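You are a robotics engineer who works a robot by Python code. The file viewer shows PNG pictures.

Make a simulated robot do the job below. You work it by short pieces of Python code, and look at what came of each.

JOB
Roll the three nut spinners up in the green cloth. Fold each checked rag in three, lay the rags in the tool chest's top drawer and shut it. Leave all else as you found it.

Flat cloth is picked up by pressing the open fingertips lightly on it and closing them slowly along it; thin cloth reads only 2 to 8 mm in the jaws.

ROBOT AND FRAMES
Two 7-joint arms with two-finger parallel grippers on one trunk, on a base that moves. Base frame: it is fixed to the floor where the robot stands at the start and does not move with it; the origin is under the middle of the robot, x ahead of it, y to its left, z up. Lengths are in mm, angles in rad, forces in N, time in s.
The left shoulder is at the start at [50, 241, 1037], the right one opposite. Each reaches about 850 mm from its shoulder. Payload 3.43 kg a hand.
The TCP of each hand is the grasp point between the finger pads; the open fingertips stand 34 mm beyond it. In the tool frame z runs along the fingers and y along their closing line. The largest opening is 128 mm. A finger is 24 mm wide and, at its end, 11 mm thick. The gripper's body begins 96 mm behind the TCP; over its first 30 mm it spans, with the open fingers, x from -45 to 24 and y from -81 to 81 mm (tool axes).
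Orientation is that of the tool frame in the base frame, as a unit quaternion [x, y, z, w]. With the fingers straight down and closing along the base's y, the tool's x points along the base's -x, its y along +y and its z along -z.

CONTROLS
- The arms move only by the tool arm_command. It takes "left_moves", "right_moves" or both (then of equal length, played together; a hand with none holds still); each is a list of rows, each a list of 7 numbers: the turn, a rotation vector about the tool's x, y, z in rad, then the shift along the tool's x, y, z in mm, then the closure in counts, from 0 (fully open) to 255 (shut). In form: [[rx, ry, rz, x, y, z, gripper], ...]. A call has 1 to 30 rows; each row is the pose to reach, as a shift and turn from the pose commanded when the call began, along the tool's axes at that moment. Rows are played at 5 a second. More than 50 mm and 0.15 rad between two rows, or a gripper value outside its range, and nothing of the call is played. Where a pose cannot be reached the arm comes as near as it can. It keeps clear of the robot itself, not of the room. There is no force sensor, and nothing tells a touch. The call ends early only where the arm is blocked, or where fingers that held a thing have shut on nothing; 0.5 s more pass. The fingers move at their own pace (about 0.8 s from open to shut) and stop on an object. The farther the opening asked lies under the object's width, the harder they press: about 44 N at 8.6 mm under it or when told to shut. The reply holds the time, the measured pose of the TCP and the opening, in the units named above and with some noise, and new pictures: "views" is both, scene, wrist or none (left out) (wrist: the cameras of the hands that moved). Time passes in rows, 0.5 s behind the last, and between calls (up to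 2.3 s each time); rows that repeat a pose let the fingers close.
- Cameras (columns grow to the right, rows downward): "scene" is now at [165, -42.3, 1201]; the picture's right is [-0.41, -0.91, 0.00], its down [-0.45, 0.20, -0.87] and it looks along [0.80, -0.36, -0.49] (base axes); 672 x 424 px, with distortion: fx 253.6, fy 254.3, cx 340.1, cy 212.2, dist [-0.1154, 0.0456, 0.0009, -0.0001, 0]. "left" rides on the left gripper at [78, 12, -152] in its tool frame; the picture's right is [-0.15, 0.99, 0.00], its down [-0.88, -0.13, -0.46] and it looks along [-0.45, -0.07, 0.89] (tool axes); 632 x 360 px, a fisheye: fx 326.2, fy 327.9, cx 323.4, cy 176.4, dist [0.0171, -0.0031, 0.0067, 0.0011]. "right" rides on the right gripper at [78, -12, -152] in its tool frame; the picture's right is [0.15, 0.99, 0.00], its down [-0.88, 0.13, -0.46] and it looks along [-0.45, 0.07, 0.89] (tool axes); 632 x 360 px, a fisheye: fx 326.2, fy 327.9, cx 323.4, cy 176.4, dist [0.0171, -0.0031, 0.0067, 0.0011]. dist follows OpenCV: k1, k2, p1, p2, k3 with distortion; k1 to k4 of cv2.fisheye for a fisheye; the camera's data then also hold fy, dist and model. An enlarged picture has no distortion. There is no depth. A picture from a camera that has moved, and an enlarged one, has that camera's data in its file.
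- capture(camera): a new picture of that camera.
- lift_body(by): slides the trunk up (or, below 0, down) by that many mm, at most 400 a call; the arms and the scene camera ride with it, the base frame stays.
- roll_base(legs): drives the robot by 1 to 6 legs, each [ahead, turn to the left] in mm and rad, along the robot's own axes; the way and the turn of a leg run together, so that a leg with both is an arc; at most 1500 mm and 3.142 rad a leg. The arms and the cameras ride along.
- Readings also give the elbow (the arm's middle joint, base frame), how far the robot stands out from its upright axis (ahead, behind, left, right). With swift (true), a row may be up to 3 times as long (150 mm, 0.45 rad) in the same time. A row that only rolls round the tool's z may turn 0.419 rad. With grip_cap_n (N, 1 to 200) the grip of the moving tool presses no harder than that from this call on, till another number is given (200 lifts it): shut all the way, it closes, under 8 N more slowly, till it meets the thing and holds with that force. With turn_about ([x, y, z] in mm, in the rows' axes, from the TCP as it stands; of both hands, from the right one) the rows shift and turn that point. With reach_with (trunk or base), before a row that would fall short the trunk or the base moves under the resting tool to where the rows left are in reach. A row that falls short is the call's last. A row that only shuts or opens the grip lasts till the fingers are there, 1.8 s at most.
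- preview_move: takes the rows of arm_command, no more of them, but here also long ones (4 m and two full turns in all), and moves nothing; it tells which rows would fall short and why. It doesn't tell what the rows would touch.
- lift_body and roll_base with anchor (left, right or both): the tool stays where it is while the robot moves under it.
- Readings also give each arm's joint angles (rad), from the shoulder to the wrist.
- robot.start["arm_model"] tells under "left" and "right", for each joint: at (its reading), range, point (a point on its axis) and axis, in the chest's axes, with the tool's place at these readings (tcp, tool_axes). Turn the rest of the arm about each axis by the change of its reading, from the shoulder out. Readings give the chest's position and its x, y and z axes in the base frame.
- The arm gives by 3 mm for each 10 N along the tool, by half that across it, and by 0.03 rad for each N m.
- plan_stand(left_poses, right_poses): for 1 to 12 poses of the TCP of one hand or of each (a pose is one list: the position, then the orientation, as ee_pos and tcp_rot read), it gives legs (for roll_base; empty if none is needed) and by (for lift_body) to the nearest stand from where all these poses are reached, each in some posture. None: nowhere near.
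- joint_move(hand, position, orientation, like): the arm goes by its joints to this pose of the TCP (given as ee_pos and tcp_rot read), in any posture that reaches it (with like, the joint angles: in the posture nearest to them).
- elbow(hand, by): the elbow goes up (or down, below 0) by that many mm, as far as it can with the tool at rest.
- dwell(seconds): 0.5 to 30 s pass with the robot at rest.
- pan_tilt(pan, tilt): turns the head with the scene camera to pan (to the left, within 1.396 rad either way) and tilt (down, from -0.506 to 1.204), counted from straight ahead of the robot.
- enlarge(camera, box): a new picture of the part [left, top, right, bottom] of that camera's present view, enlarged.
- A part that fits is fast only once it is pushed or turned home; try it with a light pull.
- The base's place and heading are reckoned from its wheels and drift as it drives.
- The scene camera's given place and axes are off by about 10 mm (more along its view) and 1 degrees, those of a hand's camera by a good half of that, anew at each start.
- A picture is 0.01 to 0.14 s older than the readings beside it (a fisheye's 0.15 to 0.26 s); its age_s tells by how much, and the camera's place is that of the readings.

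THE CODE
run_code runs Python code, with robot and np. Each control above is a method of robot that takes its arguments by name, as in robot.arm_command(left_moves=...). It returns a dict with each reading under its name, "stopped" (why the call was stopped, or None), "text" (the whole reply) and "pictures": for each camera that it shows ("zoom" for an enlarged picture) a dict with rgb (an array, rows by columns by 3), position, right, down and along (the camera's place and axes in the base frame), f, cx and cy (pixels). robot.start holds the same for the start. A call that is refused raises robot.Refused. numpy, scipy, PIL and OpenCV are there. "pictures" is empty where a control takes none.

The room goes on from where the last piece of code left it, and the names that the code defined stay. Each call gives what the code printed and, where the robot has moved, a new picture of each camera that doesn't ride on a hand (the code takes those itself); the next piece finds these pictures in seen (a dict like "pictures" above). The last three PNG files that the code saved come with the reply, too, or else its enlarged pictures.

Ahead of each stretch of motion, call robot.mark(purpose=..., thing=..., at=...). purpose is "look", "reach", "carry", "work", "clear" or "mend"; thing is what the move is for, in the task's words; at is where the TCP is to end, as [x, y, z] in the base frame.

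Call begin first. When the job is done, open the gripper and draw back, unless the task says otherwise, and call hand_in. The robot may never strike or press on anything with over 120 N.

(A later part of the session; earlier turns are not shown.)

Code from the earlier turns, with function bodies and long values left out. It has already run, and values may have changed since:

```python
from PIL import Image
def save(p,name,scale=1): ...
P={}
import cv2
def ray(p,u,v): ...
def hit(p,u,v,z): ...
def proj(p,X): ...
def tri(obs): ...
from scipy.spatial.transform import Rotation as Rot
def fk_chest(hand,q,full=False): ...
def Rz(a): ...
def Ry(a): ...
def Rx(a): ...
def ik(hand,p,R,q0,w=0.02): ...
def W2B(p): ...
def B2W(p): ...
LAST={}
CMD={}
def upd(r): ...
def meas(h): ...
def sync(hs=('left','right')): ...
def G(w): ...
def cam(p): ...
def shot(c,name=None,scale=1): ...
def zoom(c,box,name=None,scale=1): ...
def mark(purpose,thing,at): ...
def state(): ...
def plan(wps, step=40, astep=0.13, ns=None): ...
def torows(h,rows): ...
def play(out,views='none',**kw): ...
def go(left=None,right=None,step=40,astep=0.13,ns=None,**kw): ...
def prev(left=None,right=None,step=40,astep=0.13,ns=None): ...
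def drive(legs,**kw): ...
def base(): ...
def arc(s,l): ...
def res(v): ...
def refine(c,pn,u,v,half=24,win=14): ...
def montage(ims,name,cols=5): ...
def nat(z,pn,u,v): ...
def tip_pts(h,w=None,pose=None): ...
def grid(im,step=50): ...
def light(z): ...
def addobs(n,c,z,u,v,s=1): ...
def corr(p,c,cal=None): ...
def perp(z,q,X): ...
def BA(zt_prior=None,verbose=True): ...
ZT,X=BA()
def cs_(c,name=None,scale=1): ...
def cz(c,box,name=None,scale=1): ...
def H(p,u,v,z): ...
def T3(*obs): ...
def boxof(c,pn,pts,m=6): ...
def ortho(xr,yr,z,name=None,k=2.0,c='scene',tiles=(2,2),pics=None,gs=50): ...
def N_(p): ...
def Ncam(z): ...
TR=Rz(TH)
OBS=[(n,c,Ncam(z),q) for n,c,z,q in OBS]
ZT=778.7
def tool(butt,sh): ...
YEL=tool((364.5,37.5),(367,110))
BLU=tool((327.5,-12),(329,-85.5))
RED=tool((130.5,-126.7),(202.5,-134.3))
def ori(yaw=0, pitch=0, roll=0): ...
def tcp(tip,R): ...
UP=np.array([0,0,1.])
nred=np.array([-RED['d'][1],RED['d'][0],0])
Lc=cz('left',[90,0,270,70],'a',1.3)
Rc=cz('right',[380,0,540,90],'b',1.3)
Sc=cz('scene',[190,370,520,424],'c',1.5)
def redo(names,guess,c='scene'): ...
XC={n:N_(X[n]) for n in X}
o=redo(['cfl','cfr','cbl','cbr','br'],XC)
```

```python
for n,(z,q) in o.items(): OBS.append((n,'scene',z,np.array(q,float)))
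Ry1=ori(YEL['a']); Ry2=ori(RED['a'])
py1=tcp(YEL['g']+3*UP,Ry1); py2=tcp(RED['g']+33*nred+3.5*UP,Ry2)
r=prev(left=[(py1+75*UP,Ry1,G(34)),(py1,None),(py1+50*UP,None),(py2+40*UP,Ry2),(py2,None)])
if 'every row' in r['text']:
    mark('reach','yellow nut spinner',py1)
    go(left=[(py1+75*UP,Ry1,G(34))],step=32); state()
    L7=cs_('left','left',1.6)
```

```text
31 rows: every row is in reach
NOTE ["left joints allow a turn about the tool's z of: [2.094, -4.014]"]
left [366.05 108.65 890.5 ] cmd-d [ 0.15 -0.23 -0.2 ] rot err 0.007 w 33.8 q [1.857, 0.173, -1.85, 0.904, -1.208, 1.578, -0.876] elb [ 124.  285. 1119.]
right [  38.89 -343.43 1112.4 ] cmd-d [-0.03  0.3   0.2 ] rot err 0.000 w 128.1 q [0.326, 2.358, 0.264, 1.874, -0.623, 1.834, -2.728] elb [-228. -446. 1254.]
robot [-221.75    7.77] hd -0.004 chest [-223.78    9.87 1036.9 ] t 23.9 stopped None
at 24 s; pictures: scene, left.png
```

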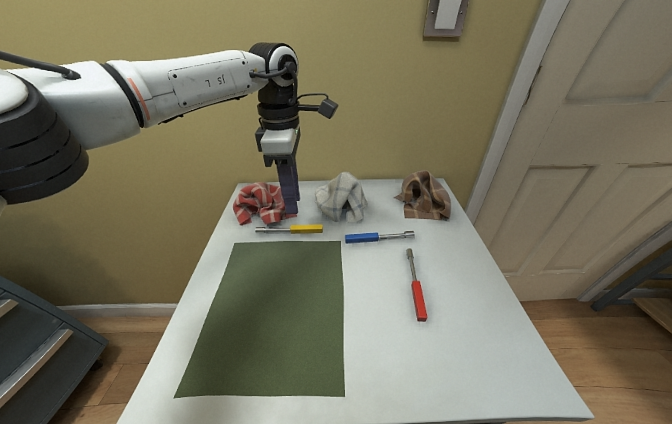

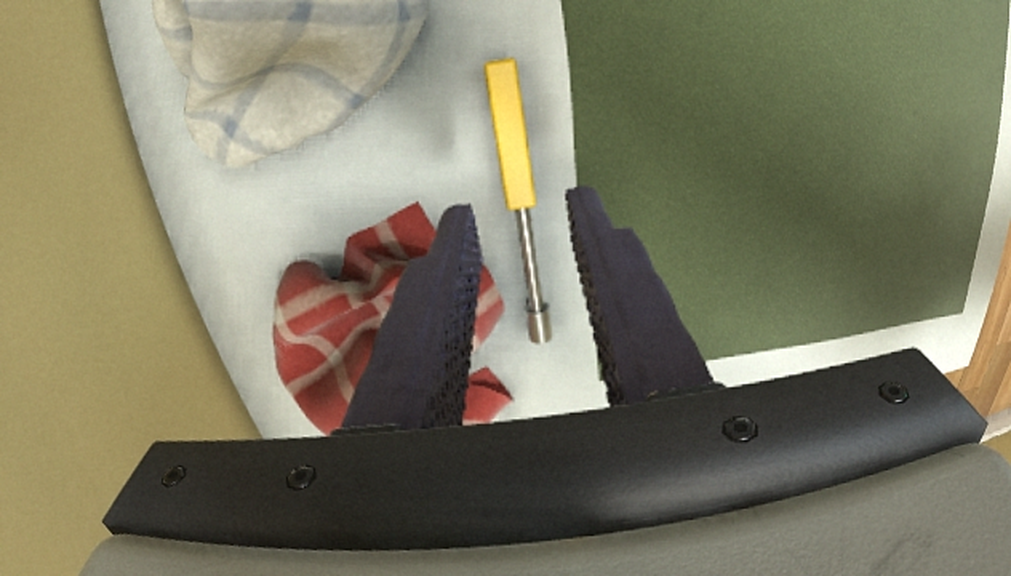

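```python
print(H(L7,500,60,ZT+14.5),H(L7,521,207,ZT+14.5))
ims=[]
S7=cs_('scene')
for n,c,pn,uv in(('redc','left',L7,(418/1.6,201/1.6)),('cfl','left',L7,(963/1.6,313/1.6)),('redc','scene',S7,proj(S7,H(L7,418,201,ZT+2))[0])):
    z,q,im=refine(c,pn['raw'],*uv); ims.append(im); OBS.append((n,c,light(z),np.array(q,float)))
montage(ims,'m')
ZT2,X=BA()
```

```text
[219.49  82.19 793.2 ] [182.21 230.6  793.2 ]
cost 1336.9671788329674 n 95 zt 777.09729357683 +- 1.1555636692246885
scene [-78.76 -22.32   8.68] [-1.44  8.81 -2.85]
left [ 2.92 -5.75 11.84] [-3.13 -1.63  0.31]
right [ 4.49 -7.25  5.19] [-0.51 -1.36  0.33]
br [ 413.83 -170.57  783.95] [1.99 1.1  1.33] [('scene', np.float64(8.1)), ('right', np.float64(8.3)), ('scene', np.float64(3.8))]
cbl [340.62 230.82 774.38] [1.47 0.76 1.34] [('scene', np.float64(11.9)), ('left', np.float64(16.8)), ('scene', np.float64(10.5))]
cbr [342.45  -4.78 778.69] [1.57 0.96 1.33] [('right', np.float64(3.6)), ('scene', np.float64(1.8)), ('scene', np.float64(1.6))]
cfl [ 49.8  248.38 776.42] [0.82 0.64 1.12] [('scene', np.float64(3.6)), ('left', np.float64(4.1)), ('right', np.float64(3.6)), ('scene', np.float64(1.9)), ('left', np.float64(6.7))]
cfr [ 43.21  11.55 778.54] [0.95 0.99 1.12] [('scene', np.float64(2.1)), ('left', np.float64(6.4)), ('right', np.float64(4.8)), ('scene', np.float64(4.8))]
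redc [517.06 243.25 472.19] [2.54 1.85 7.37] [('left', np.float64(15.3)), ('scene', np.float64(24.8))]
rh [ 146.96 -120.07  804.02] [1.64 2.21 2.65] [('left', np.float64(0.7)), ('scene', np.float64(0.5))]
rs [ 287.92 -146.39  800.23] [1.4  1.   1.56] [('right', np.float64(5.7)), ('left', np.float64(3.6)), ('scene', np.float64(2.8))]
wc [398.53 -24.67 786.89] [2.29 1.15 2.19] [('right', np.float64(2.0)), ('scene', np.float64(1.7))]
at 24 s; pictures: m.png
```

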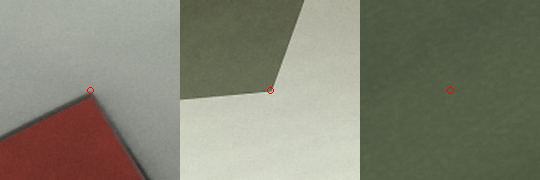

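```python
def cs_(c,name=None,scale=1):
    p=shot(c); q=corr(p,c); q['raw']=light(p); q['cam']=c; q['s']=scale
    if name:
        im=Image.fromarray(p['rgb'])
        if scale!=1: im=im.resize((int(im.width*scale),int(im.height*scale)),Image.LANCZOS)
        grid(im,100).save(name+'.png')
    return q
OBS=OBS[:-1]; L7['s']=1.6
z,q,im=refine('scene',S7['raw'],*proj(S7,H(L7,418,201,ZT+2))[0]); OBS.append(('redc','scene',light(z),np.array(q,float))); im.save('m.png')
ZT2,X=BA()
L7=cs_('left',None,1.6)
print(H(L7,500,60,ZT2+14.5),H(L7,521,207,ZT2+14.5))
```

```text
cost 16.793089374292588 n 95 zt 776.474033859215 +- 1.0946199782538153
scene [-10.35  -0.65  -6.  ] [0.58 0.98 1.48]
left [-3.58  4.11  7.51] [-0.43  0.13  0.56]
right [-0.43 -5.56  7.03] [ 0.07  0.04 -0.47]
br [ 403.01 -149.7   778.86] [2.03 1.02 1.28] [('scene', np.float64(0.1)), ('right', np.float64(0.3)), ('scene', np.float64(0.3))]
cbl [337.01 250.73 777.47] [1.42 0.8  1.26] [('scene', np.float64(0.2)), ('left', np.float64(0.3)), ('scene', np.float64(0.4))]
cbr [334.96   9.34 777.55] [1.62 0.89 1.28] [('right', np.float64(0.4)), ('scene', np.float64(0.1)), ('scene', np.float64(0.2))]
cfl [ 35.97 254.63 777.56] [0.87 0.68 1.05] [('scene', np.float64(0.2)), ('left', np.float64(0.5)), ('right', np.float64(0.4)), ('scene', np.float64(0.5)), ('left', np.float64(0.4))]
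cfr [ 33.95  13.4  777.44] [0.96 0.97 1.09] [('scene', np.float64(0.1)), ('left', np.float64(0.4)), ('right', np.float64(0.2)), ('scene', np.float64(0.4))]
redc [421.9  116.53 780.03] [1.02 0.84 2.72] [('left', np.float64(0.4)), ('scene', np.float64(0.8))]
rh [ 141.19 -113.43  789.31] [1.49 1.62 2.29] [('left', np.float64(0.0)), ('scene', np.float64(0.0))]
rs [ 282.96 -132.4   785.16] [1.4  0.94 1.64] [('right', np.float64(0.3)), ('left', np.float64(0.8)), ('scene', np.float64(0.9))]
wc [395.67  -7.14 779.75] [2.55 1.17 2.38] [('right', np.float64(0.2)), ('scene', np.float64(0.2))]
[367.54  51.39 790.97] [368.73 124.47 790.97]
at 24 s; pictures: m.png
```

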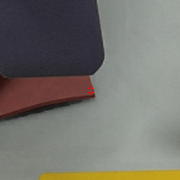

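```python
ZT=776.5
def handle(color,c0,z,c='scene',half=70):
    xr=(c0[0]-half,c0[0]+half); yr=(c0[1]-half,c0[1]+half); k=4
    o=ortho(xr,yr,z,None,k,c,(1,1)); hsv=cv2.cvtColor(o,cv2.COLOR_RGB2HSV).astype(int); h,s,v=hsv[...,0],hsv[...,1],hsv[...,2]
    m={'red':((h<8)|(h>172))&(s>150),'blue':(h>98)&(h<120)&(s>110),'yellow':(h>18)&(h<32)&(s>150)}[color]
    n,lab,st,_=cv2.connectedComponentsWithStats(m.astype(np.uint8)); i=1+np.argmax(st[1:,4]); vv,uu=np.nonzero(lab==i)
    Q=np.stack([xr[1]-(vv+.5)/k,yr[1]-(uu+.5)/k],1); cen=Q.mean(0); w,V=np.linalg.eigh(np.cov(Q.T))
    (cx,cy),(a,b),ang=cv2.minAreaRect(Q.astype(np.float32)); ang=np.radians(ang if a>b else ang+90)
    return np.array([cx,cy]),ang,max(a,b),min(a,b)
for col,t in(('red',RED),('blue',BLU),('yellow',YEL)):
    c,a,l,w=handle(col,(t['b']+t['s'])/2,ZT+7.3); print(col,c,a,l,w,'was',(t['b']+t['s'])/2,t['a'])
    d=np.array([np.cos(a),np.sin(a),0]); d*=np.sign(d@t['d']); c=np.r_[c,ZT]
    t.update(b=c-37*d,s=c+37*d,d=d,a=np.arctan2(d[1],d[0]),g=c+22*d)
print(RED,BLU,YEL)
```

```text
red [ 179.41 -125.72] 3.057719058218838 75.67662048339844 15.102688789367676 was [ 173.93 -123.49  778.7 ] -0.07016612322188359
blue [336.28 -37.41] 1.627188097087052 75.81880187988281 26.74773597717285 was [332.72 -36.13 778.7 ] -1.5153909961083578
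yellow [369.78  89.36] 1.5707963267948966 75.75 28.0 was [365.91  87.61 778.7 ] 1.5713272257953896
{'b': array([ 142.54, -122.62,  776.5 ]), 's': array([ 216.28, -128.82,  776.5 ]), 'd': array([ 1.  , -0.08, -0.  ]), 'a': np.float64(-0.08387359537095541), 'g': array([ 201.33, -127.56,  776.5 ])} {'b': array([334.19,  -0.47, 776.5 ]), 's': array([338.36, -74.35, 776.5 ]), 'd': array([ 0.06, -1.  , -0.  ]), 'a': np.float64(-1.5144045565027413), 'g': array([337.52, -59.37, 776.5 ])} {'b': array([369.78,  52.36, 776.5 ]), 's': array([369.78, 126.36, 776.5 ]), 'd': array([0., 1., 0.]), 'a': np.float64(1.5707963267948966), 'g': array([369.78, 111.36, 776.5 ])}
at 24 s; pictures: 097_zoom.png, 099_zoom.png, 101_zoom.png
```

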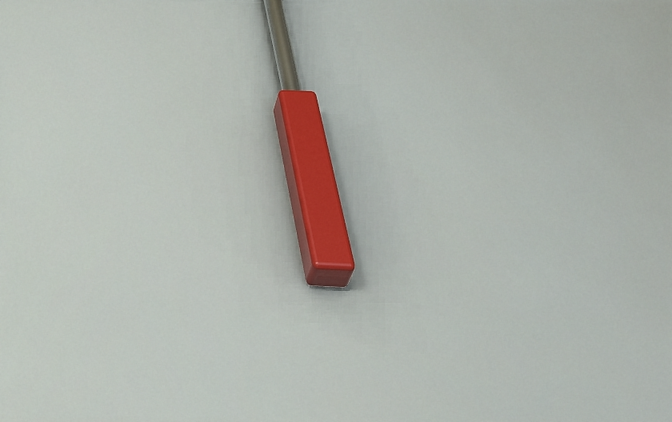

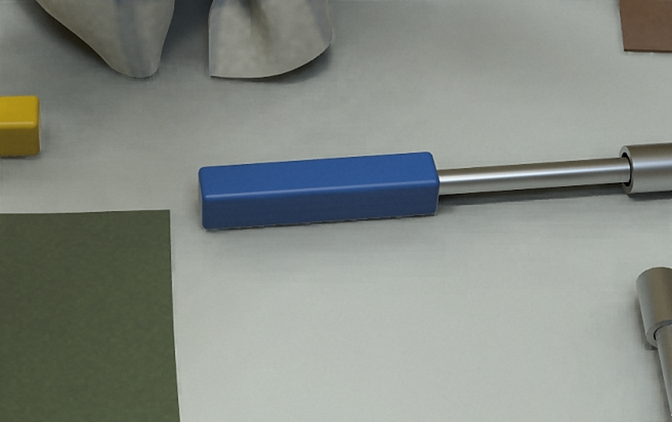

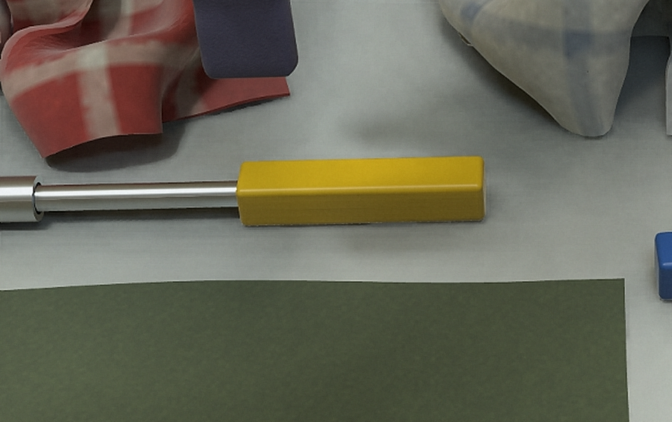

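```python
a=-0.075; d=np.array([np.cos(a),np.sin(a),0]); c=np.array([176.3,-124,ZT]); RED.update(b=c-37*d,s=c+37*d,d=d,a=a,g=c+22*d)
nred=np.array([-d[1],d[0],0]); YEL['g']=np.array([369,110.5,ZT])
Ry1=ori(np.pi/2+0.008); Ry2=ori(RED['a'])
py1=tcp(YEL['g']+3*UP,Ry1); py2=tcp(RED['g']+33*nred+3.6*UP,Ry2)
mark('reach','yellow nut spinner',py1)
go(left=[(py1+12*UP,Ry1),(py1,None),(None,None,255)],step=[25,8,10],grip_cap_n=30); state()
if 10<LAST['left_gripper_width']<17:
    mark('carry','yellow nut spinner',py2)
    mid=py1+np.array([-25,-20,45]); 
    go(left=[(py1+18*UP,None),(mid,ori(np.pi/2-0.15)),(py2+35*UP,Ry2),(py2+7*UP,None),(py2,None),(None,None,G(24))],step=[18,35,35,16,5,10]); state()
```

```text
NOTE ["left joints allow a turn about the tool's z of: [2.094, -4.014]"]
left [369.4  110.21 813.9 ] cmd-d [ 0.4  -0.29  0.4 ] rot err 0.003 w 14.1 q [1.738, 0.192, -1.885, 0.951, -1.272, 1.443, -0.85] elb [ 132.  291. 1082.]
right [  39.01 -343.62 1112.3 ] cmd-d [0.09 0.11 0.1 ] rot err 0.000 w 128.1 q [0.326, 2.356, 0.264, 1.874, -0.623, 1.834, -2.728] elb [-228. -446. 1254.]
robot [-221.75    7.77] hd -0.004 chest [-223.67    9.78 1036.9 ] t 26.3 stopped None
NOTE ["left joints allow a turn about the tool's z of: [1.047, -4.712]"]
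left [200.52 -92.96 814.2 ] cmd-d [-0.19 -0.22  0.1 ] rot err 0.004 w 23.9 q [1.747, -0.113, -1.747, 1.307, -1.346, 1.433, -1.827] elb [ 128.  196. 1088.]
right [  39.01 -343.62 1112.3 ] cmd-d [0.09 0.11 0.1 ] rot err 0.000 w 128.1 q [0.326, 2.356, 0.264, 1.876, -0.625, 1.833, -2.728] elb [-228. -447. 1255.]
robot [-221.75    7.77] hd -0.004 chest [-223.67    9.78 1037.4 ] t 30.8 stopped None
at 31 s; pictures: scene
```

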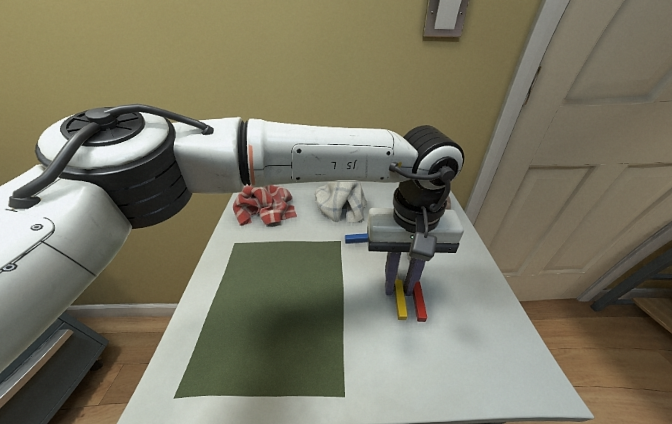

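```python
def chestT():
    C=TR.T@np.array(LAST['chest axes']).T; return B2W(LAST['chest position']),C
def ikw(h,p,R,q0=None,w=0.02):
    c,C=chestT(); return ik(h,C.T@(np.array(p)-c),C.T@R,np.array(LAST[h+'_joint angles'] if q0 is None else q0,float),w)
def jmove(h,p,R,like=None):
    kw={} if like is None else dict(like=[float(x) for x in like])
    r=robot.joint_move(hand=h,position=[float(x) for x in W2B(p)],orientation=[float(x) for x in Rot.from_matrix(TR@R).as_quat()],**kw); upd(r); sync([h]); return r
pw=np.array([90,370,920.])
mark('clear','yellow nut spinner',pw)
go(left=[(py2+30*UP,None),(py2+np.array([-10,50,65]),ori(0.15)),(pw,ori(np.pi/2),G(36))],step=[20,35,38])
Rb1=ori(BLU['a']); Rb2=ori(RED['a'])
pb1=tcp(BLU['g']+3*UP,Rb1); pb2=tcp(RED['g']-33*nred+3.6*UP,Rb2)
q,e,er=ikw('right',pb1+90*UP,Rb1,[1.857,0.25,-1.85,1.1,-1.208,1.578,-0.876]); print(q,e,er)
mark('reach','blue nut spinner',pb1)
try:
    r=jmove('right',pb1+90*UP,Rb1,q); print(r['text'][-300:])
except robot.Refused as ex: print('refused',ex)
state()
```

```text
NOTE ["left joints allow a turn about the tool's z of: [2.094, -3.665]"]
[ 1.9   0.17 -1.82  1.04 -1.2   1.57 -0.8 ] 0.0020280742569971965 1.318015497335222e-05
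610.0, -376.0, 1126.0]
trunk travel left (down, up): [-208.0, 193.0]
robot x, y, heading: [-301.0, -63.2, -1.679]
stands out: [640.0, 280.0, 610.0, 340.0]
chest position: [-298.8, -61.5, 1036.8]
chest axes: [[-0.1055, -0.9944, 0.0], [0.9944, -0.1055, 0.0], [0.0, 0.0, 1.0]]
head pan, tilt: [0.0, 0.7]
left [ 89.88 369.85 920.2 ] cmd-d [-0.12 -0.15  0.2 ] rot err 0.004 w 35.0 q [2.208, 1.459, -1.794, 2.197, -1.264, 1.861, -0.796] elb [-127.  557. 1065.]
right [337.98 -59.48 903.  ] cmd-d [0. 0. 0.] rot err 0.000 w 128.1 q [1.878, 0.176, -1.787, 1.031, -1.227, 1.595, -0.805] elb [ 121. -267. 1126.]
robot [-221.75    7.77] hd -0.004 chest [-223.67    9.78 1036.8 ] t 39.0 stopped None
at 39 s; pictures: scene
```

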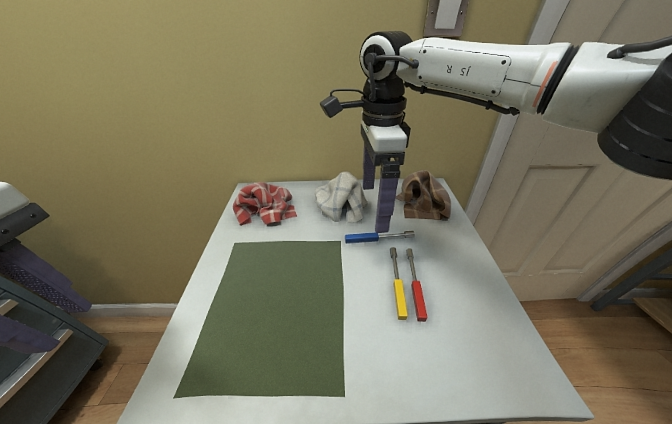

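```python
R8=cs_('right','right',1.6); ims=[]
for n in('cbr','cfr','br','wc'):
    uv=proj(R8,X[n])[0]; print(n,uv*1.6)
    if 8<uv[0]<624 and 8<uv[1]<260:
        z,q,im=refine('right',R8['raw'],*uv); ims.append(im); P['o_'+n]=(n,'right',light(z),np.array(q,float))
montage(ims,'m')
```

```text
cbr [540.62  58.36]
cfr [66.43  5.27]
br [589.04 348.66]
wc [647.98 118.55]
at 39 s; pictures: right.png, m.png
```

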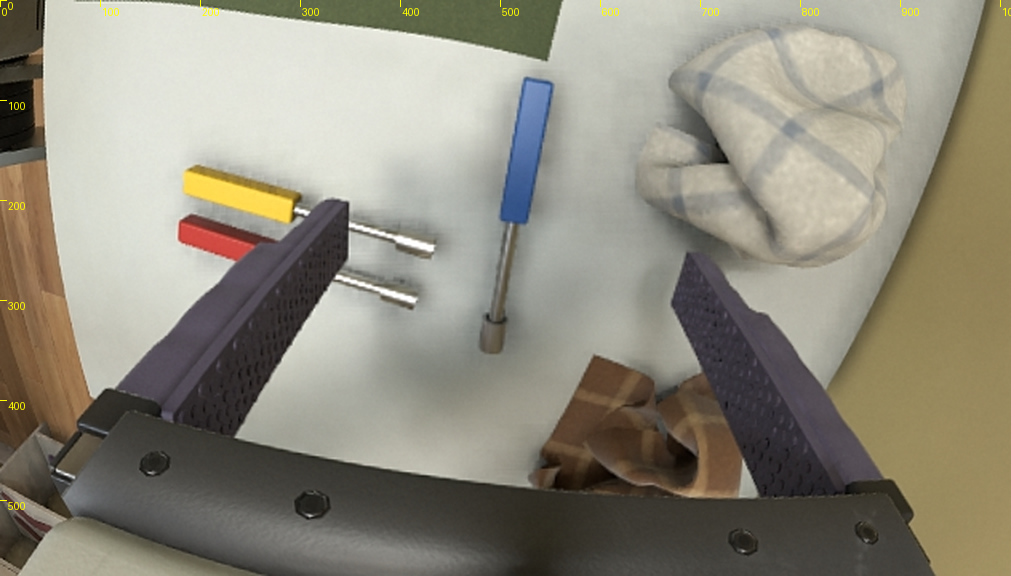

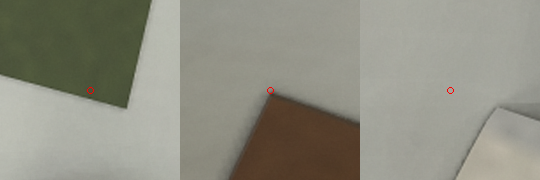

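```python
for n,off in(('cbr',(38,18)),('br',(1,3)),('wc',(48,16))):
    m,c,z,q=P['o_'+n]; OBS.append((m,c,z,q+np.array(off)))
ZT2,X=BA()
R8=cs_('right',None,1.6)
print(H(R8,539,81,ZT2+14.5),H(R8,514,220,ZT2+14.5))
```

```text
cost 25.85608749084303 n 101 zt 777.2572382694277 +- 1.0279028271944028
scene [-11.17   0.05  -6.85] [0.93 1.15 1.36]
left [-3.06  2.93  7.51] [-0.77 -0.    0.45]
right [ 0.25 -6.62  6.6 ] [-0.23 -0.18 -0.41]
br [ 406.43 -152.11  780.34] [0.68 0.67 1.16] [('scene', np.float64(0.6)), ('right', np.float64(1.1)), ('scene', np.float64(0.8)), ('right', np.float64(1.2))]
cbl [339.33 250.09 778.31] [1.24 0.72 1.21] [('scene', np.float64(0.3)), ('left', np.float64(0.1)), ('scene', np.float64(0.4))]
cbr [338.77   8.29 778.08] [0.6  0.51 1.19] [('right', np.float64(0.7)), ('scene', np.float64(0.1)), ('scene', np.float64(0.6)), ('right', np.float64(0.4))]
cfl [ 37.57 253.72 778.01] [0.72 0.61 1.  ] [('scene', np.float64(0.3)), ('left', np.float64(0.4)), ('right', np.float64(1.7)), ('scene', np.float64(0.6)), ('left', np.float64(0.4))]
cfr [ 35.53  12.51 778.04] [0.64 0.91 1.04] [('scene', np.float64(0.3)), ('left', np.float64(0.3)), ('right', np.float64(0.9)), ('scene', np.float64(0.7))]
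redc [421.01 115.41 784.66] [0.99 0.78 2.33] [('left', np.float64(0.1)), ('scene', np.float64(0.3))]
rh [ 142.75 -114.46  790.79] [1.33 1.52 2.2 ] [('left', np.float64(0.1)), ('scene', np.float64(0.1))]
rs [ 284.94 -133.81  787.05] [1.09 0.79 1.52] [('right', np.float64(0.6)), ('left', np.float64(0.7)), ('scene', np.float64(1.1))]
wc [400.84  -8.03 779.84] [0.91 0.55 1.91] [('right', np.float64(1.3)), ('scene', np.float64(0.5)), ('right', np.float64(0.3))]
[335.73  -1.1  791.76] [338.79 -73.27 791.76]
at 39 s; pictures: none, as the robot has not moved
```

```python
ZT=777.0
BLU['g']=np.array([338.2,-58.5,ZT]); Rb1=ori(-np.pi/2+0.047); RED['g'][2]=ZT
pb1=tcp(BLU['g']+2.7*UP,Rb1); pb2=tcp(RED['g']-33*nred+3.3*UP,Rb2)
mark('reach','blue nut spinner',pb1)
CMD['right']=(CMD['right'][0],CMD['right'][1],G(36))
go(right=[(pb1+14*UP,Rb1,G(36)),(pb1,None),(None,None,255)],step=[14,8,10],grip_cap_n=30)
print(LAST['right_gripper_width'])
if 10<LAST['right_gripper_width']<17:
    mark('carry','blue nut spinner',pb2)
    go(right=[(pb1+28*UP,None),(pb1+np.array([-20,-20,45]),ori(-np.pi/2+0.2)),(pb2+35*UP,Rb2),(pb2+7*UP,None),(pb2,None),(None,None,G(24))],step=[18,35,35,16,5,10]); state()
R9=cs_('right','right',1.6)
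```

```text
NOTE ["right joints allow a turn about the tool's z of: [3.84, -2.269]"]
14.1
NOTE ["right joints allow a turn about the tool's z of: [4.887, -1.047]"]
left [ 89.87 369.94 920.2 ] cmd-d [-0.13 -0.06  0.2 ] rot err 0.004 w 35.0 q [2.206, 1.461, -1.796, 2.199, -1.265, 1.859, -0.798] elb [-128.  557. 1066.]
right [ 195.81 -158.5   813.9 ] cmd-d [ 0.05  0.05 -0.4 ] rot err 0.006 w 23.9 q [1.787, 0.74, -1.792, 1.948, -1.454, 1.442, -1.885] elb [  63. -427. 1086.]
robot [-221.75    7.77] hd -0.004 chest [-223.67    9.78 1037.8 ] t 47.1 stopped None
at 47 s; pictures: scene, right.png
```

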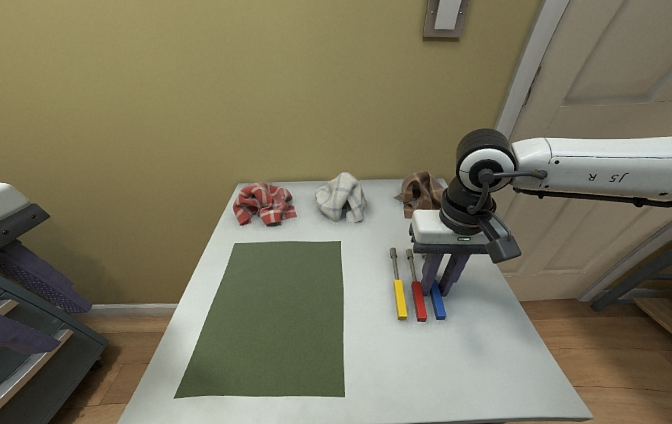

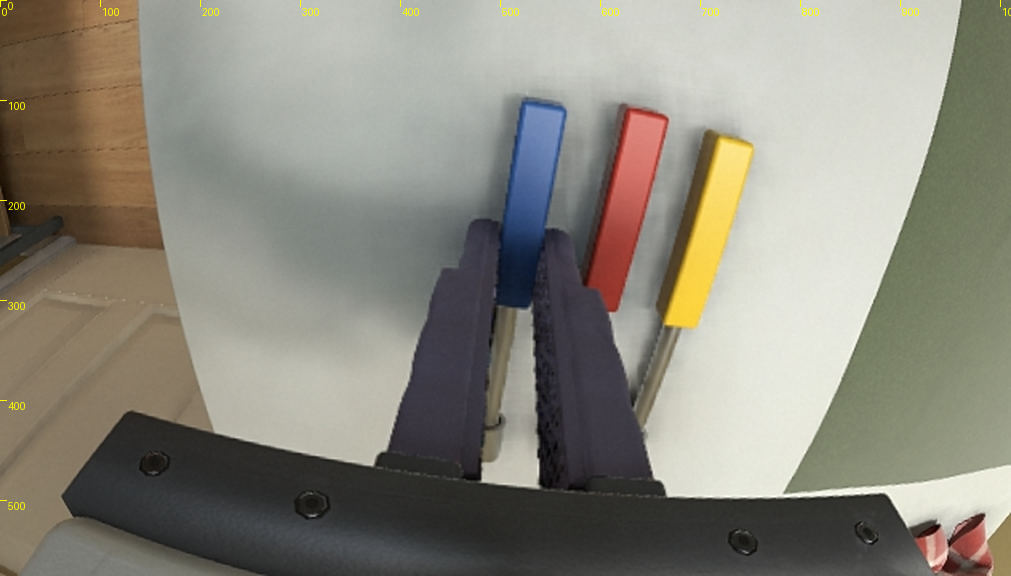

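```python
bs=[H(R9,*uv,ZT+14.5) for uv in((545,103),(646,114),(733,141))]; print(bs)
cpack=(bs[0]+bs[2])/2+RED['d']*58; cpack[2]=ZT; print(cpack,RED['g'])
pp=tcp(cpack+2.7*UP,Rb2)
mark('reach','three nut spinners',pp)
go(right=[(pb2+22*UP,None,G(24)),(pp+24*UP,None,G(102)),(pp+16*UP,None),(pp,None),(None,None,G(80)),(None,None,G(62)),(None,None,G(50)),(None,None,255)],ns=[2,2,2,2,1,1,1,1],grip_cap_n=35); state()
R10=cs_('right','right',1.6)
```

```text
[array([ 137.83, -154.4 ,  791.5 ]), array([ 137.83, -121.85,  791.5 ]), array([142.55, -90.26, 791.5 ])]
[ 198.02 -126.68  777.  ] [ 198.24 -125.65  777.  ]
NOTE ["right joints allow a turn about the tool's z of: [4.887, -1.047]"]
left [ 89.87 369.94 920.2 ] cmd-d [-0.13 -0.06  0.2 ] rot err 0.004 w 35.0 q [2.208, 1.459, -1.792, 2.196, -1.262, 1.862, -0.796] elb [-127.  557. 1065.]
right [ 198.18 -126.38  814.  ] cmd-d [0.16 0.29 0.3 ] rot err 0.004 w 44.1 q [1.794, 0.635, -1.794, 1.904, -1.435, 1.429, -1.829] elb [  81. -400. 1090.]
robot [-221.75    7.77] hd -0.004 chest [-223.67    9.78 1036.2 ] t 56.0 stopped None
at 56 s; pictures: scene, right.png
```

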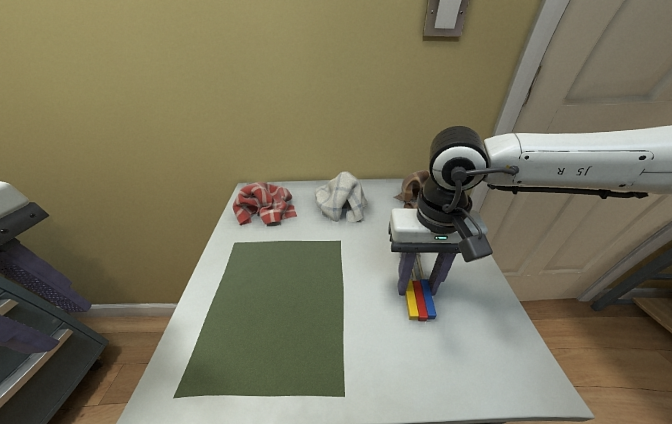

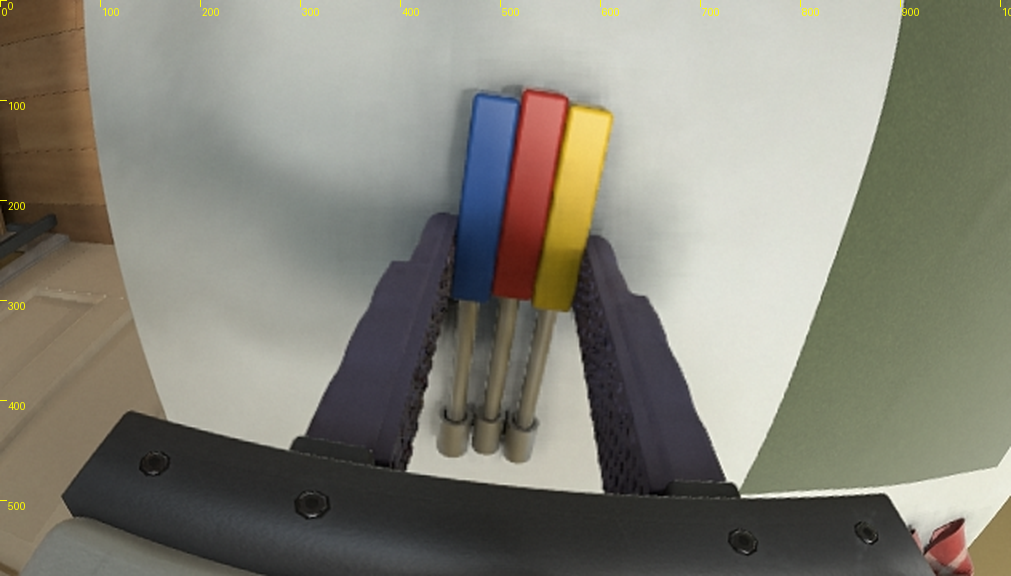

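```python
Rp=ori(-np.pi/2); pq=tcp([139,162,ZT+2.7+1.6],Rp)
wp=[(pp+15*UP,None),(pp+np.array([-10,45,30]),ori(-0.3)),(pq+np.array([0,-25,20]),ori(-np.pi/2+0.1)),(pq+6*UP,Rp),(pq,None),(None,None,G(56))]
st=[12,30,32,14,4,10]
r=prev(right=wp,step=st)
if 'every row' in r['text']:
    mark('carry','three nut spinners',pq)
    go(right=wp,step=st); state()
    R11=cs_('right','right',1.6)
```

```text
20 rows: every row is in reach
NOTE ["right joints allow a turn about the tool's z of: [0.873, -2.967]"]
left [ 89.87 369.94 920.2 ] cmd-d [-0.13 -0.06  0.2 ] rot err 0.005 w 35.0 q [2.206, 1.461, -1.794, 2.197, -1.265, 1.859, -0.796] elb [-128.  557. 1066.]
right [139.   162.63 815.5 ] cmd-d [-0.    0.63  0.2 ] rot err 0.003 w 55.9 q [1.843, -0.271, -1.801, 1.337, -1.237, 1.347, -0.035] elb [ 110. -130. 1112.]
robot [-221.75    7.77] hd -0.004 chest [-223.67    9.78 1037.4 ] t 62.8 stopped None
at 63 s; pictures: scene, right.png
```

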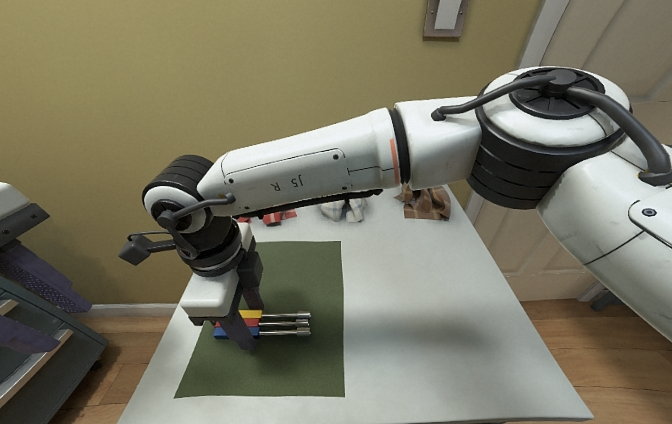

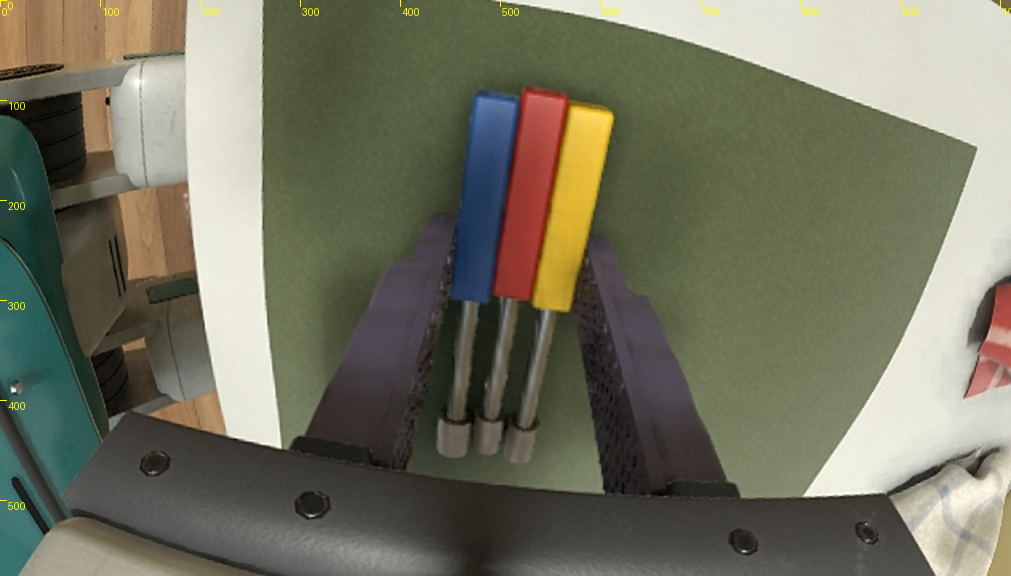

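```python
def greenmask(o):
    hsv=cv2.cvtColor(o,cv2.COLOR_RGB2HSV).astype(int); return (hsv[...,0]>28)&(hsv[...,0]<60)&(hsv[...,1]>50)
o=ortho((10,70),(0,265),ZT+1,None,4,'scene',(1,2)); m=greenmask(o)
for Y in(244,232,130,34,22):
    col=m[:,int((265-Y)*4)]; print(Y,70-(np.nonzero(col)[0].max()+1)/4)
LE=-0.175
RL=ori(np.pi/2,LE); RR=ori(-np.pi/2,LE)
pl=tcp([52,231,ZT+1.7],RL); pr=tcp([51,35,ZT+1.7],RR)
wl=[(None,None),(pl+np.array([15,90,70]),ori(np.pi/2,LE*0.6),G(26)),(pl+22*UP,RL,G(26))]
wr=[(pq+24*UP,None),(pr+np.array([20,25,42]),RR,G(30)),(pr+22*UP,RR,G(26))]
r=prev(left=wl,right=wr,step=[14,32,25])
r2=prev(left=wl+[(pl,None),(pl+np.array([60,0,50]),None),(pl+np.array([130,0,20]),None)],right=wr+[(pr,None),(pr+np.array([60,0,50]),None),(pr+np.array([130,0,20]),None)],step=40)
if 'every row' in r['text'] and 'every row' in r2['text']:
    mark('reach','green cloth',pr)
    go(left=wl,right=wr,step=[14,32,25]); state()
    cs_('left','left',1.6); cs_('right','right',1.6)
```

```text
244 38.0
232 38.75
130 38.5
34 36.5
22 35.75
12 rows: every row is in reach
13 rows: every row is in reach
NOTE ["left joints allow a turn about the tool's z of: [2.618, -3.316]", "right joints allow a turn about the tool's z of: [4.189, -3.316]"]
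left [ 51.69 237.05 834.1 ] cmd-d [-0.31  0.13 -0.08] rot err 0.006 w 27.7 q [2.068, 1.309, -1.96, 2.503, -1.349, 1.372, -0.414] elb [ -83.  545. 1077.]
right [ 50.87  29.54 833.2 ] cmd-d [-0.13  0.46 -0.98] rot err 0.003 w 27.0 q [1.96, 0.267, -1.782, 2.19, -1.372, 1.108, 0.293] elb [ 109. -294. 1148.]
robot [-221.75    7.77] hd -0.004 chest [-223.68    9.88 1036.5 ] t 65.7 stopped None
at 66 s; pictures: scene, left.png, right.png
```

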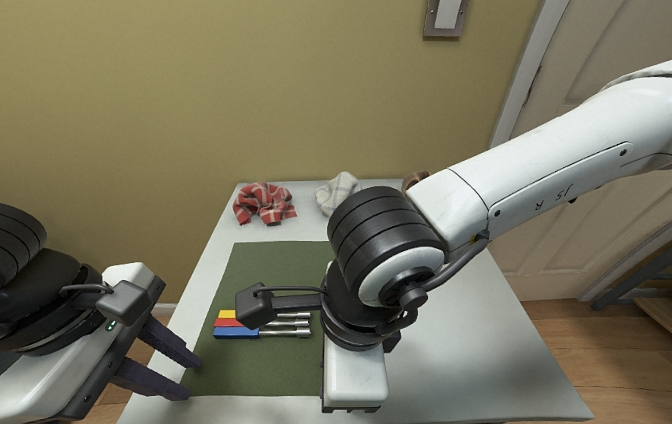

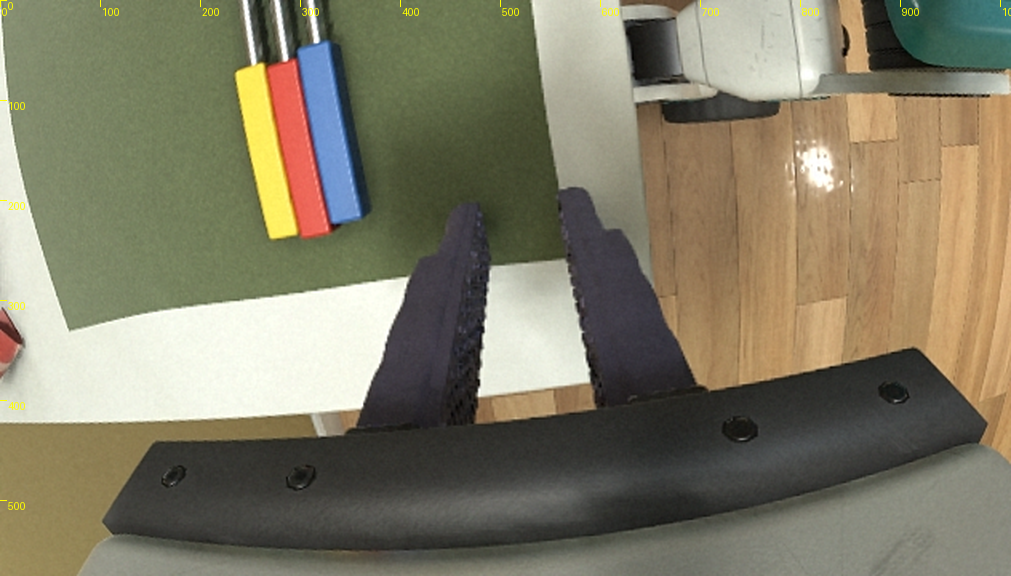

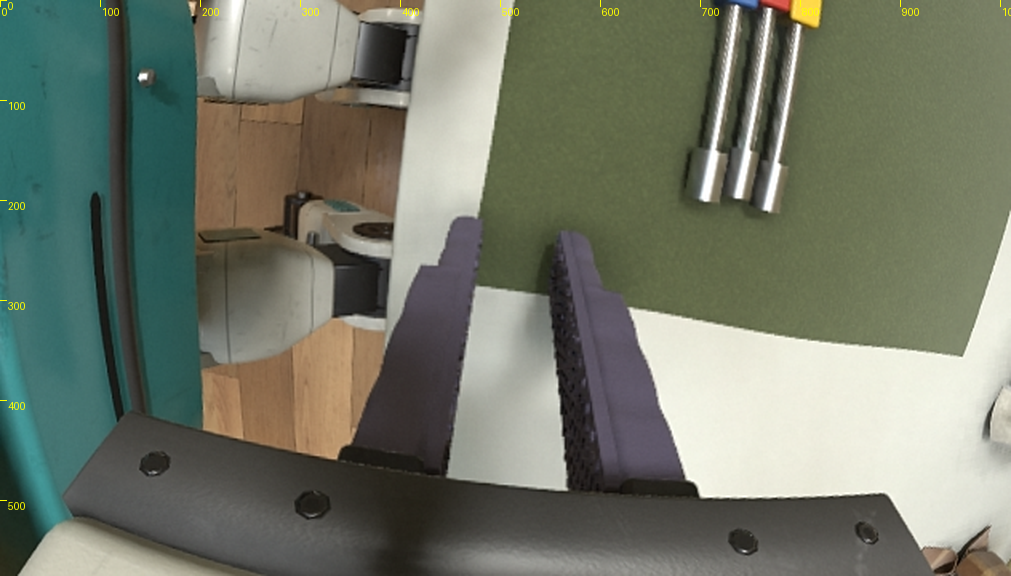

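```python
pl=tcp([54.3,231,ZT+1.7],RL); pr=tcp([52.3,35,ZT+1.7],RR)
go(left=[(pl+4*UP,None),(pl-1.2*UP,None)],right=[(pr+4*UP,None),(pr-1.2*UP,None)],ns=[2,2]); state()
```

```text
NOTE ["left joints allow a turn about the tool's z of: [2.443, -3.316]", "right joints allow a turn about the tool's z of: [4.014, -3.316]"]
left [ 54.93 236.79 816.2 ] cmd-d [ 0.63 -0.13  5.22] rot err 0.006 w 25.5 q [2.011, 1.309, -1.986, 2.501, -1.428, 1.326, -0.417] elb [ -81.  545. 1071.]
right [ 52.4  29.3 816.2] cmd-d [0.1  0.22 5.22] rot err 0.009 w 27.0 q [1.929, 0.255, -1.82, 2.19, -1.431, 1.084, 0.312] elb [ 113. -291. 1139.]
robot [-221.75    7.77] hd -0.004 chest [-224.82    9.26 1036.6 ] t 67.0 stopped None
at 67 s; pictures: scene
```

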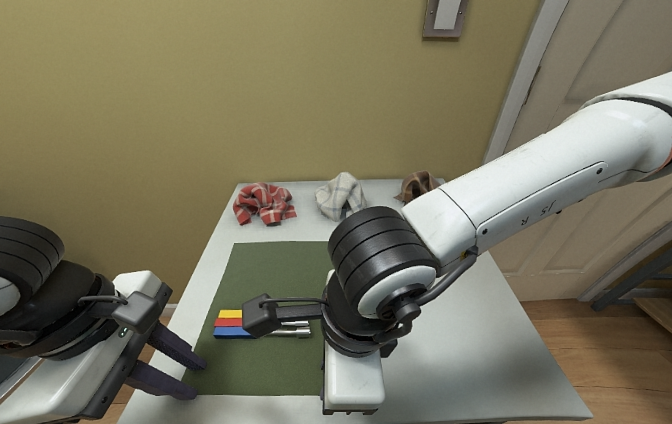

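```python
ZC=781.0
pl=pl+2.4*UP; pr=pr+2.4*UP; EX=np.array([1.,0,0]); EY=np.array([0,1.,0])
mark('work','green cloth',pr+10*EX)
def pinchrows(p,d):
    return [(p,None,None),(p+2*d,None,G(22)),(p+4*d,None,G(18)),(p+6*d,None,G(14)),(p+8.5*d,None,255),(p+10.5*d,None,255),(None,None,255)]
go(left=pinchrows(pl,EX),right=pinchrows(pr,EX),ns=[1]*7,grip_cap_n=30); state()
cz('left',[220,60,420,220],'left'); cz('right',[220,70,420,230],'right')
```

```text
NOTE ["left joints allow a turn about the tool's z of: [2.443, -3.316]", "right joints allow a turn about the tool's z of: [4.014, -3.142]"]
left [ 65.03 236.34 816.5 ] cmd-d [ 0.23 -0.58  1.92] rot err 0.005 w 1.5 q [2.0, 1.281, -1.977, 2.463, -1.415, 1.325, -0.424] elb [ -73.  542. 1074.]
right [ 62.71  29.77 816.7 ] cmd-d [-0.09  0.69  2.12] rot err 0.007 w 1.9 q [1.922, 0.265, -1.82, 2.161, -1.421, 1.093, 0.271] elb [ 113. -294. 1137.]
robot [-221.75    7.77] hd -0.004 chest [-224.05    9.54 1036.5 ] t 69.2 stopped None
at 69 s; pictures: scene, left.png, right.png
```

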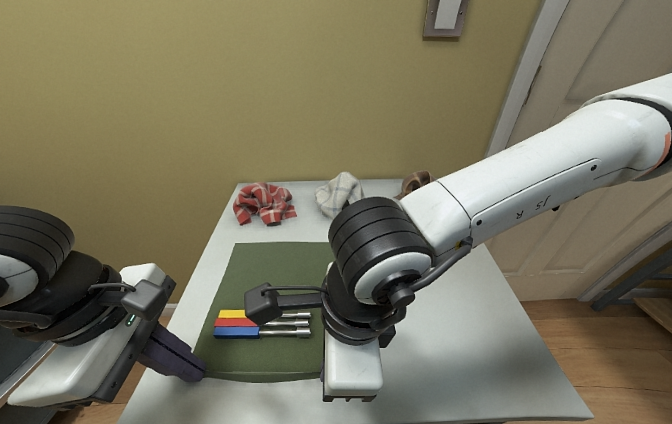

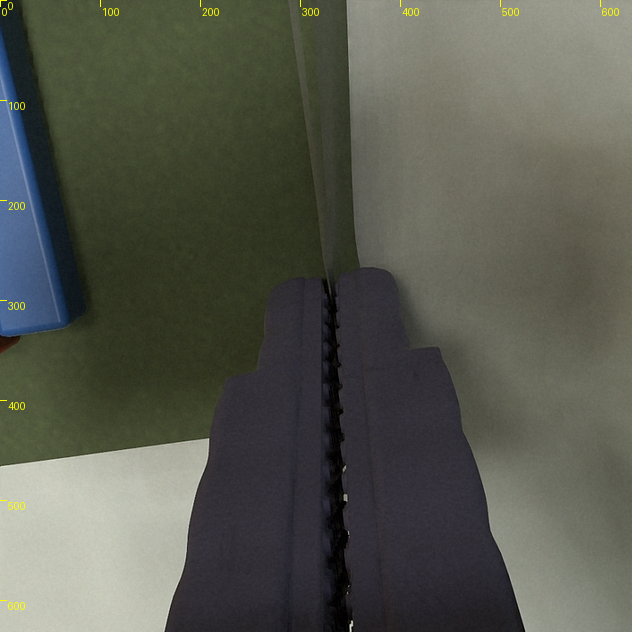

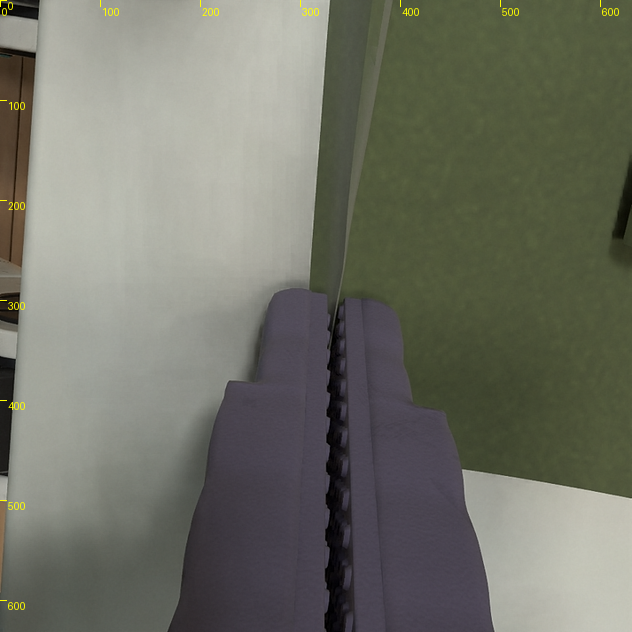

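```python
def both(path,Yl,Yr,RL,RR,z0):
    return dict(left=[(tcp([x,Yl,z0+h],RL),RL,g) for x,h,g in path],right=[(tcp([x,Yr,z0+h],RR),RR,g) for x,h,g in path])
path=[(68,14,255),(78,30,255),(96,44,255),(118,48,255),(139,40,255),(152,22,255)]
mark('work','green cloth',tcp([152,35,ZC+23],RR))
go(**both(path,231,35,RL,RR,ZC+1.7),ns=[2,1,1,1,1,2]); state()
cs_('left','left',1.6); cs_('right','right',1.6)
```

```text
NOTE ["left joints allow a turn about the tool's z of: [2.443, -3.665]", "right joints allow a turn about the tool's z of: [4.014, -2.967]"]
left [152.05 236.89 837.8 ] cmd-d [ 0.05 -0.03 -0.38] rot err 0.002 w 1.9 q [2.002, 1.1, -1.95, 2.14, -1.307, 1.33, -0.588] elb [ -27.  518. 1095.]
right [152.01  29.56 837.9 ] cmd-d [ 0.01  0.48 -0.28] rot err 0.006 w 1.9 q [1.894, 0.297, -1.799, 1.873, -1.304, 1.189, -0.061] elb [ 114. -304. 1128.]
robot [-221.75    7.77] hd -0.004 chest [-223.66    9.68 1036.2 ] t 71.3 stopped None
at 71 s; pictures: scene, left.png, right.png
```

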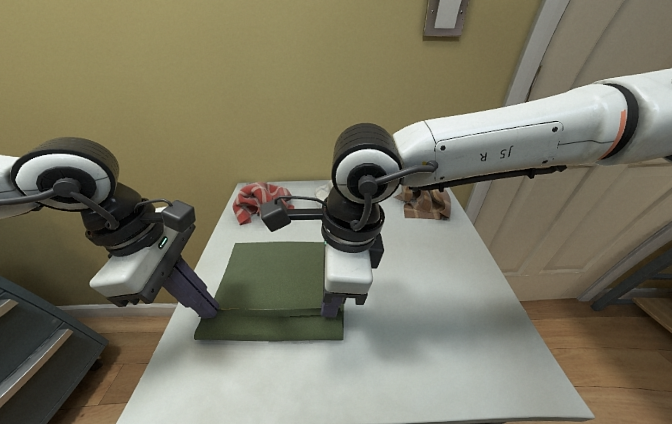

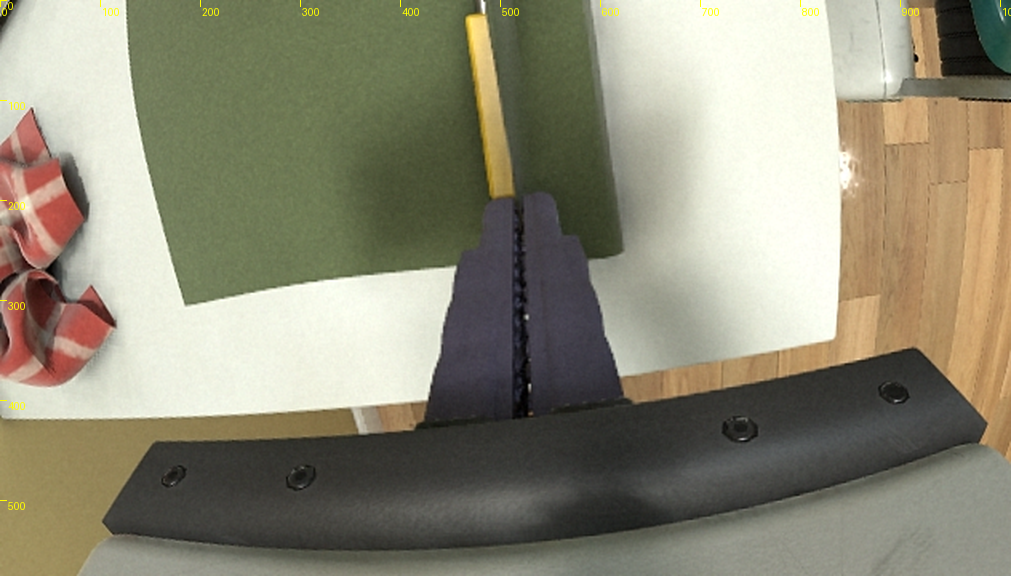

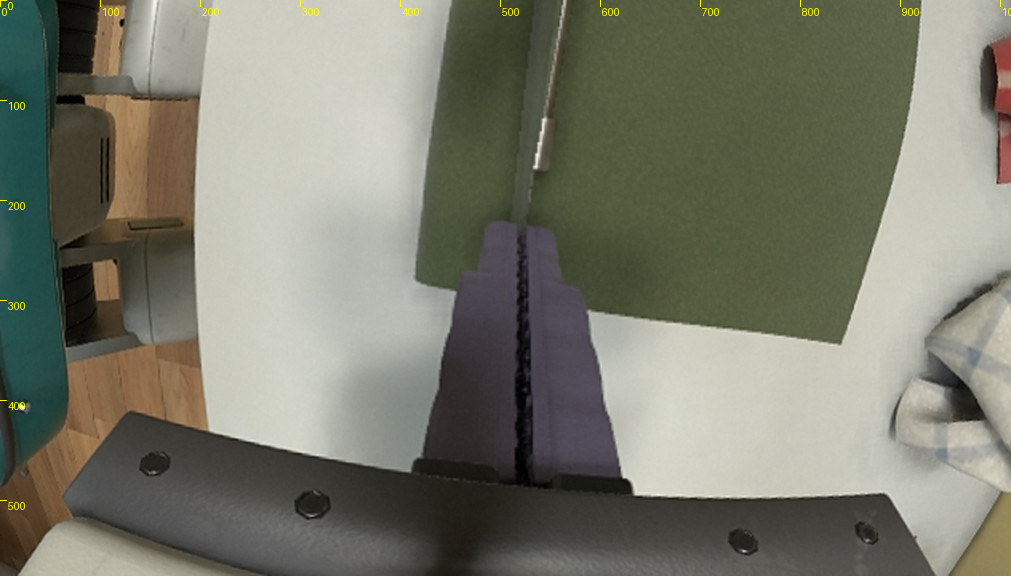

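```python
path=[(154,19,255),(160,19,G(16)),(168,19,G(30)),(176,19,G(44)),(186,18,G(44)),(197,14,G(44))]
mark('work','green cloth',tcp([197,35,ZC+15],RR))
go(**both(path,231,35,RL,RR,ZC+1.7),ns=[1,1,1,1,1,2]); state()
cs_('left','left',1.6); cs_('right','right',1.6)
```

```text
NOTE ["left joints allow a turn about the tool's z of: [2.269, -3.84]", "right joints allow a turn about the tool's z of: [3.84, -2.793]"]
left [197.1  236.78 830.  ] cmd-d [ 0.1  -0.14 -0.18] rot err 0.002 w 44.1 q [1.939, 1.005, -1.936, 1.963, -1.3, 1.312, -0.675] elb [  -0.  502. 1095.]
right [197.21  29.06 829.7 ] cmd-d [ 0.21 -0.02 -0.48] rot err 0.004 w 44.5 q [1.841, 0.276, -1.805, 1.705, -1.297, 1.216, -0.204] elb [ 120. -297. 1113.]
robot [-221.75    7.77] hd -0.004 chest [-223.66    9.68 1036.2 ] t 73.1 stopped None
at 73 s; pictures: scene, left.png, right.png
```

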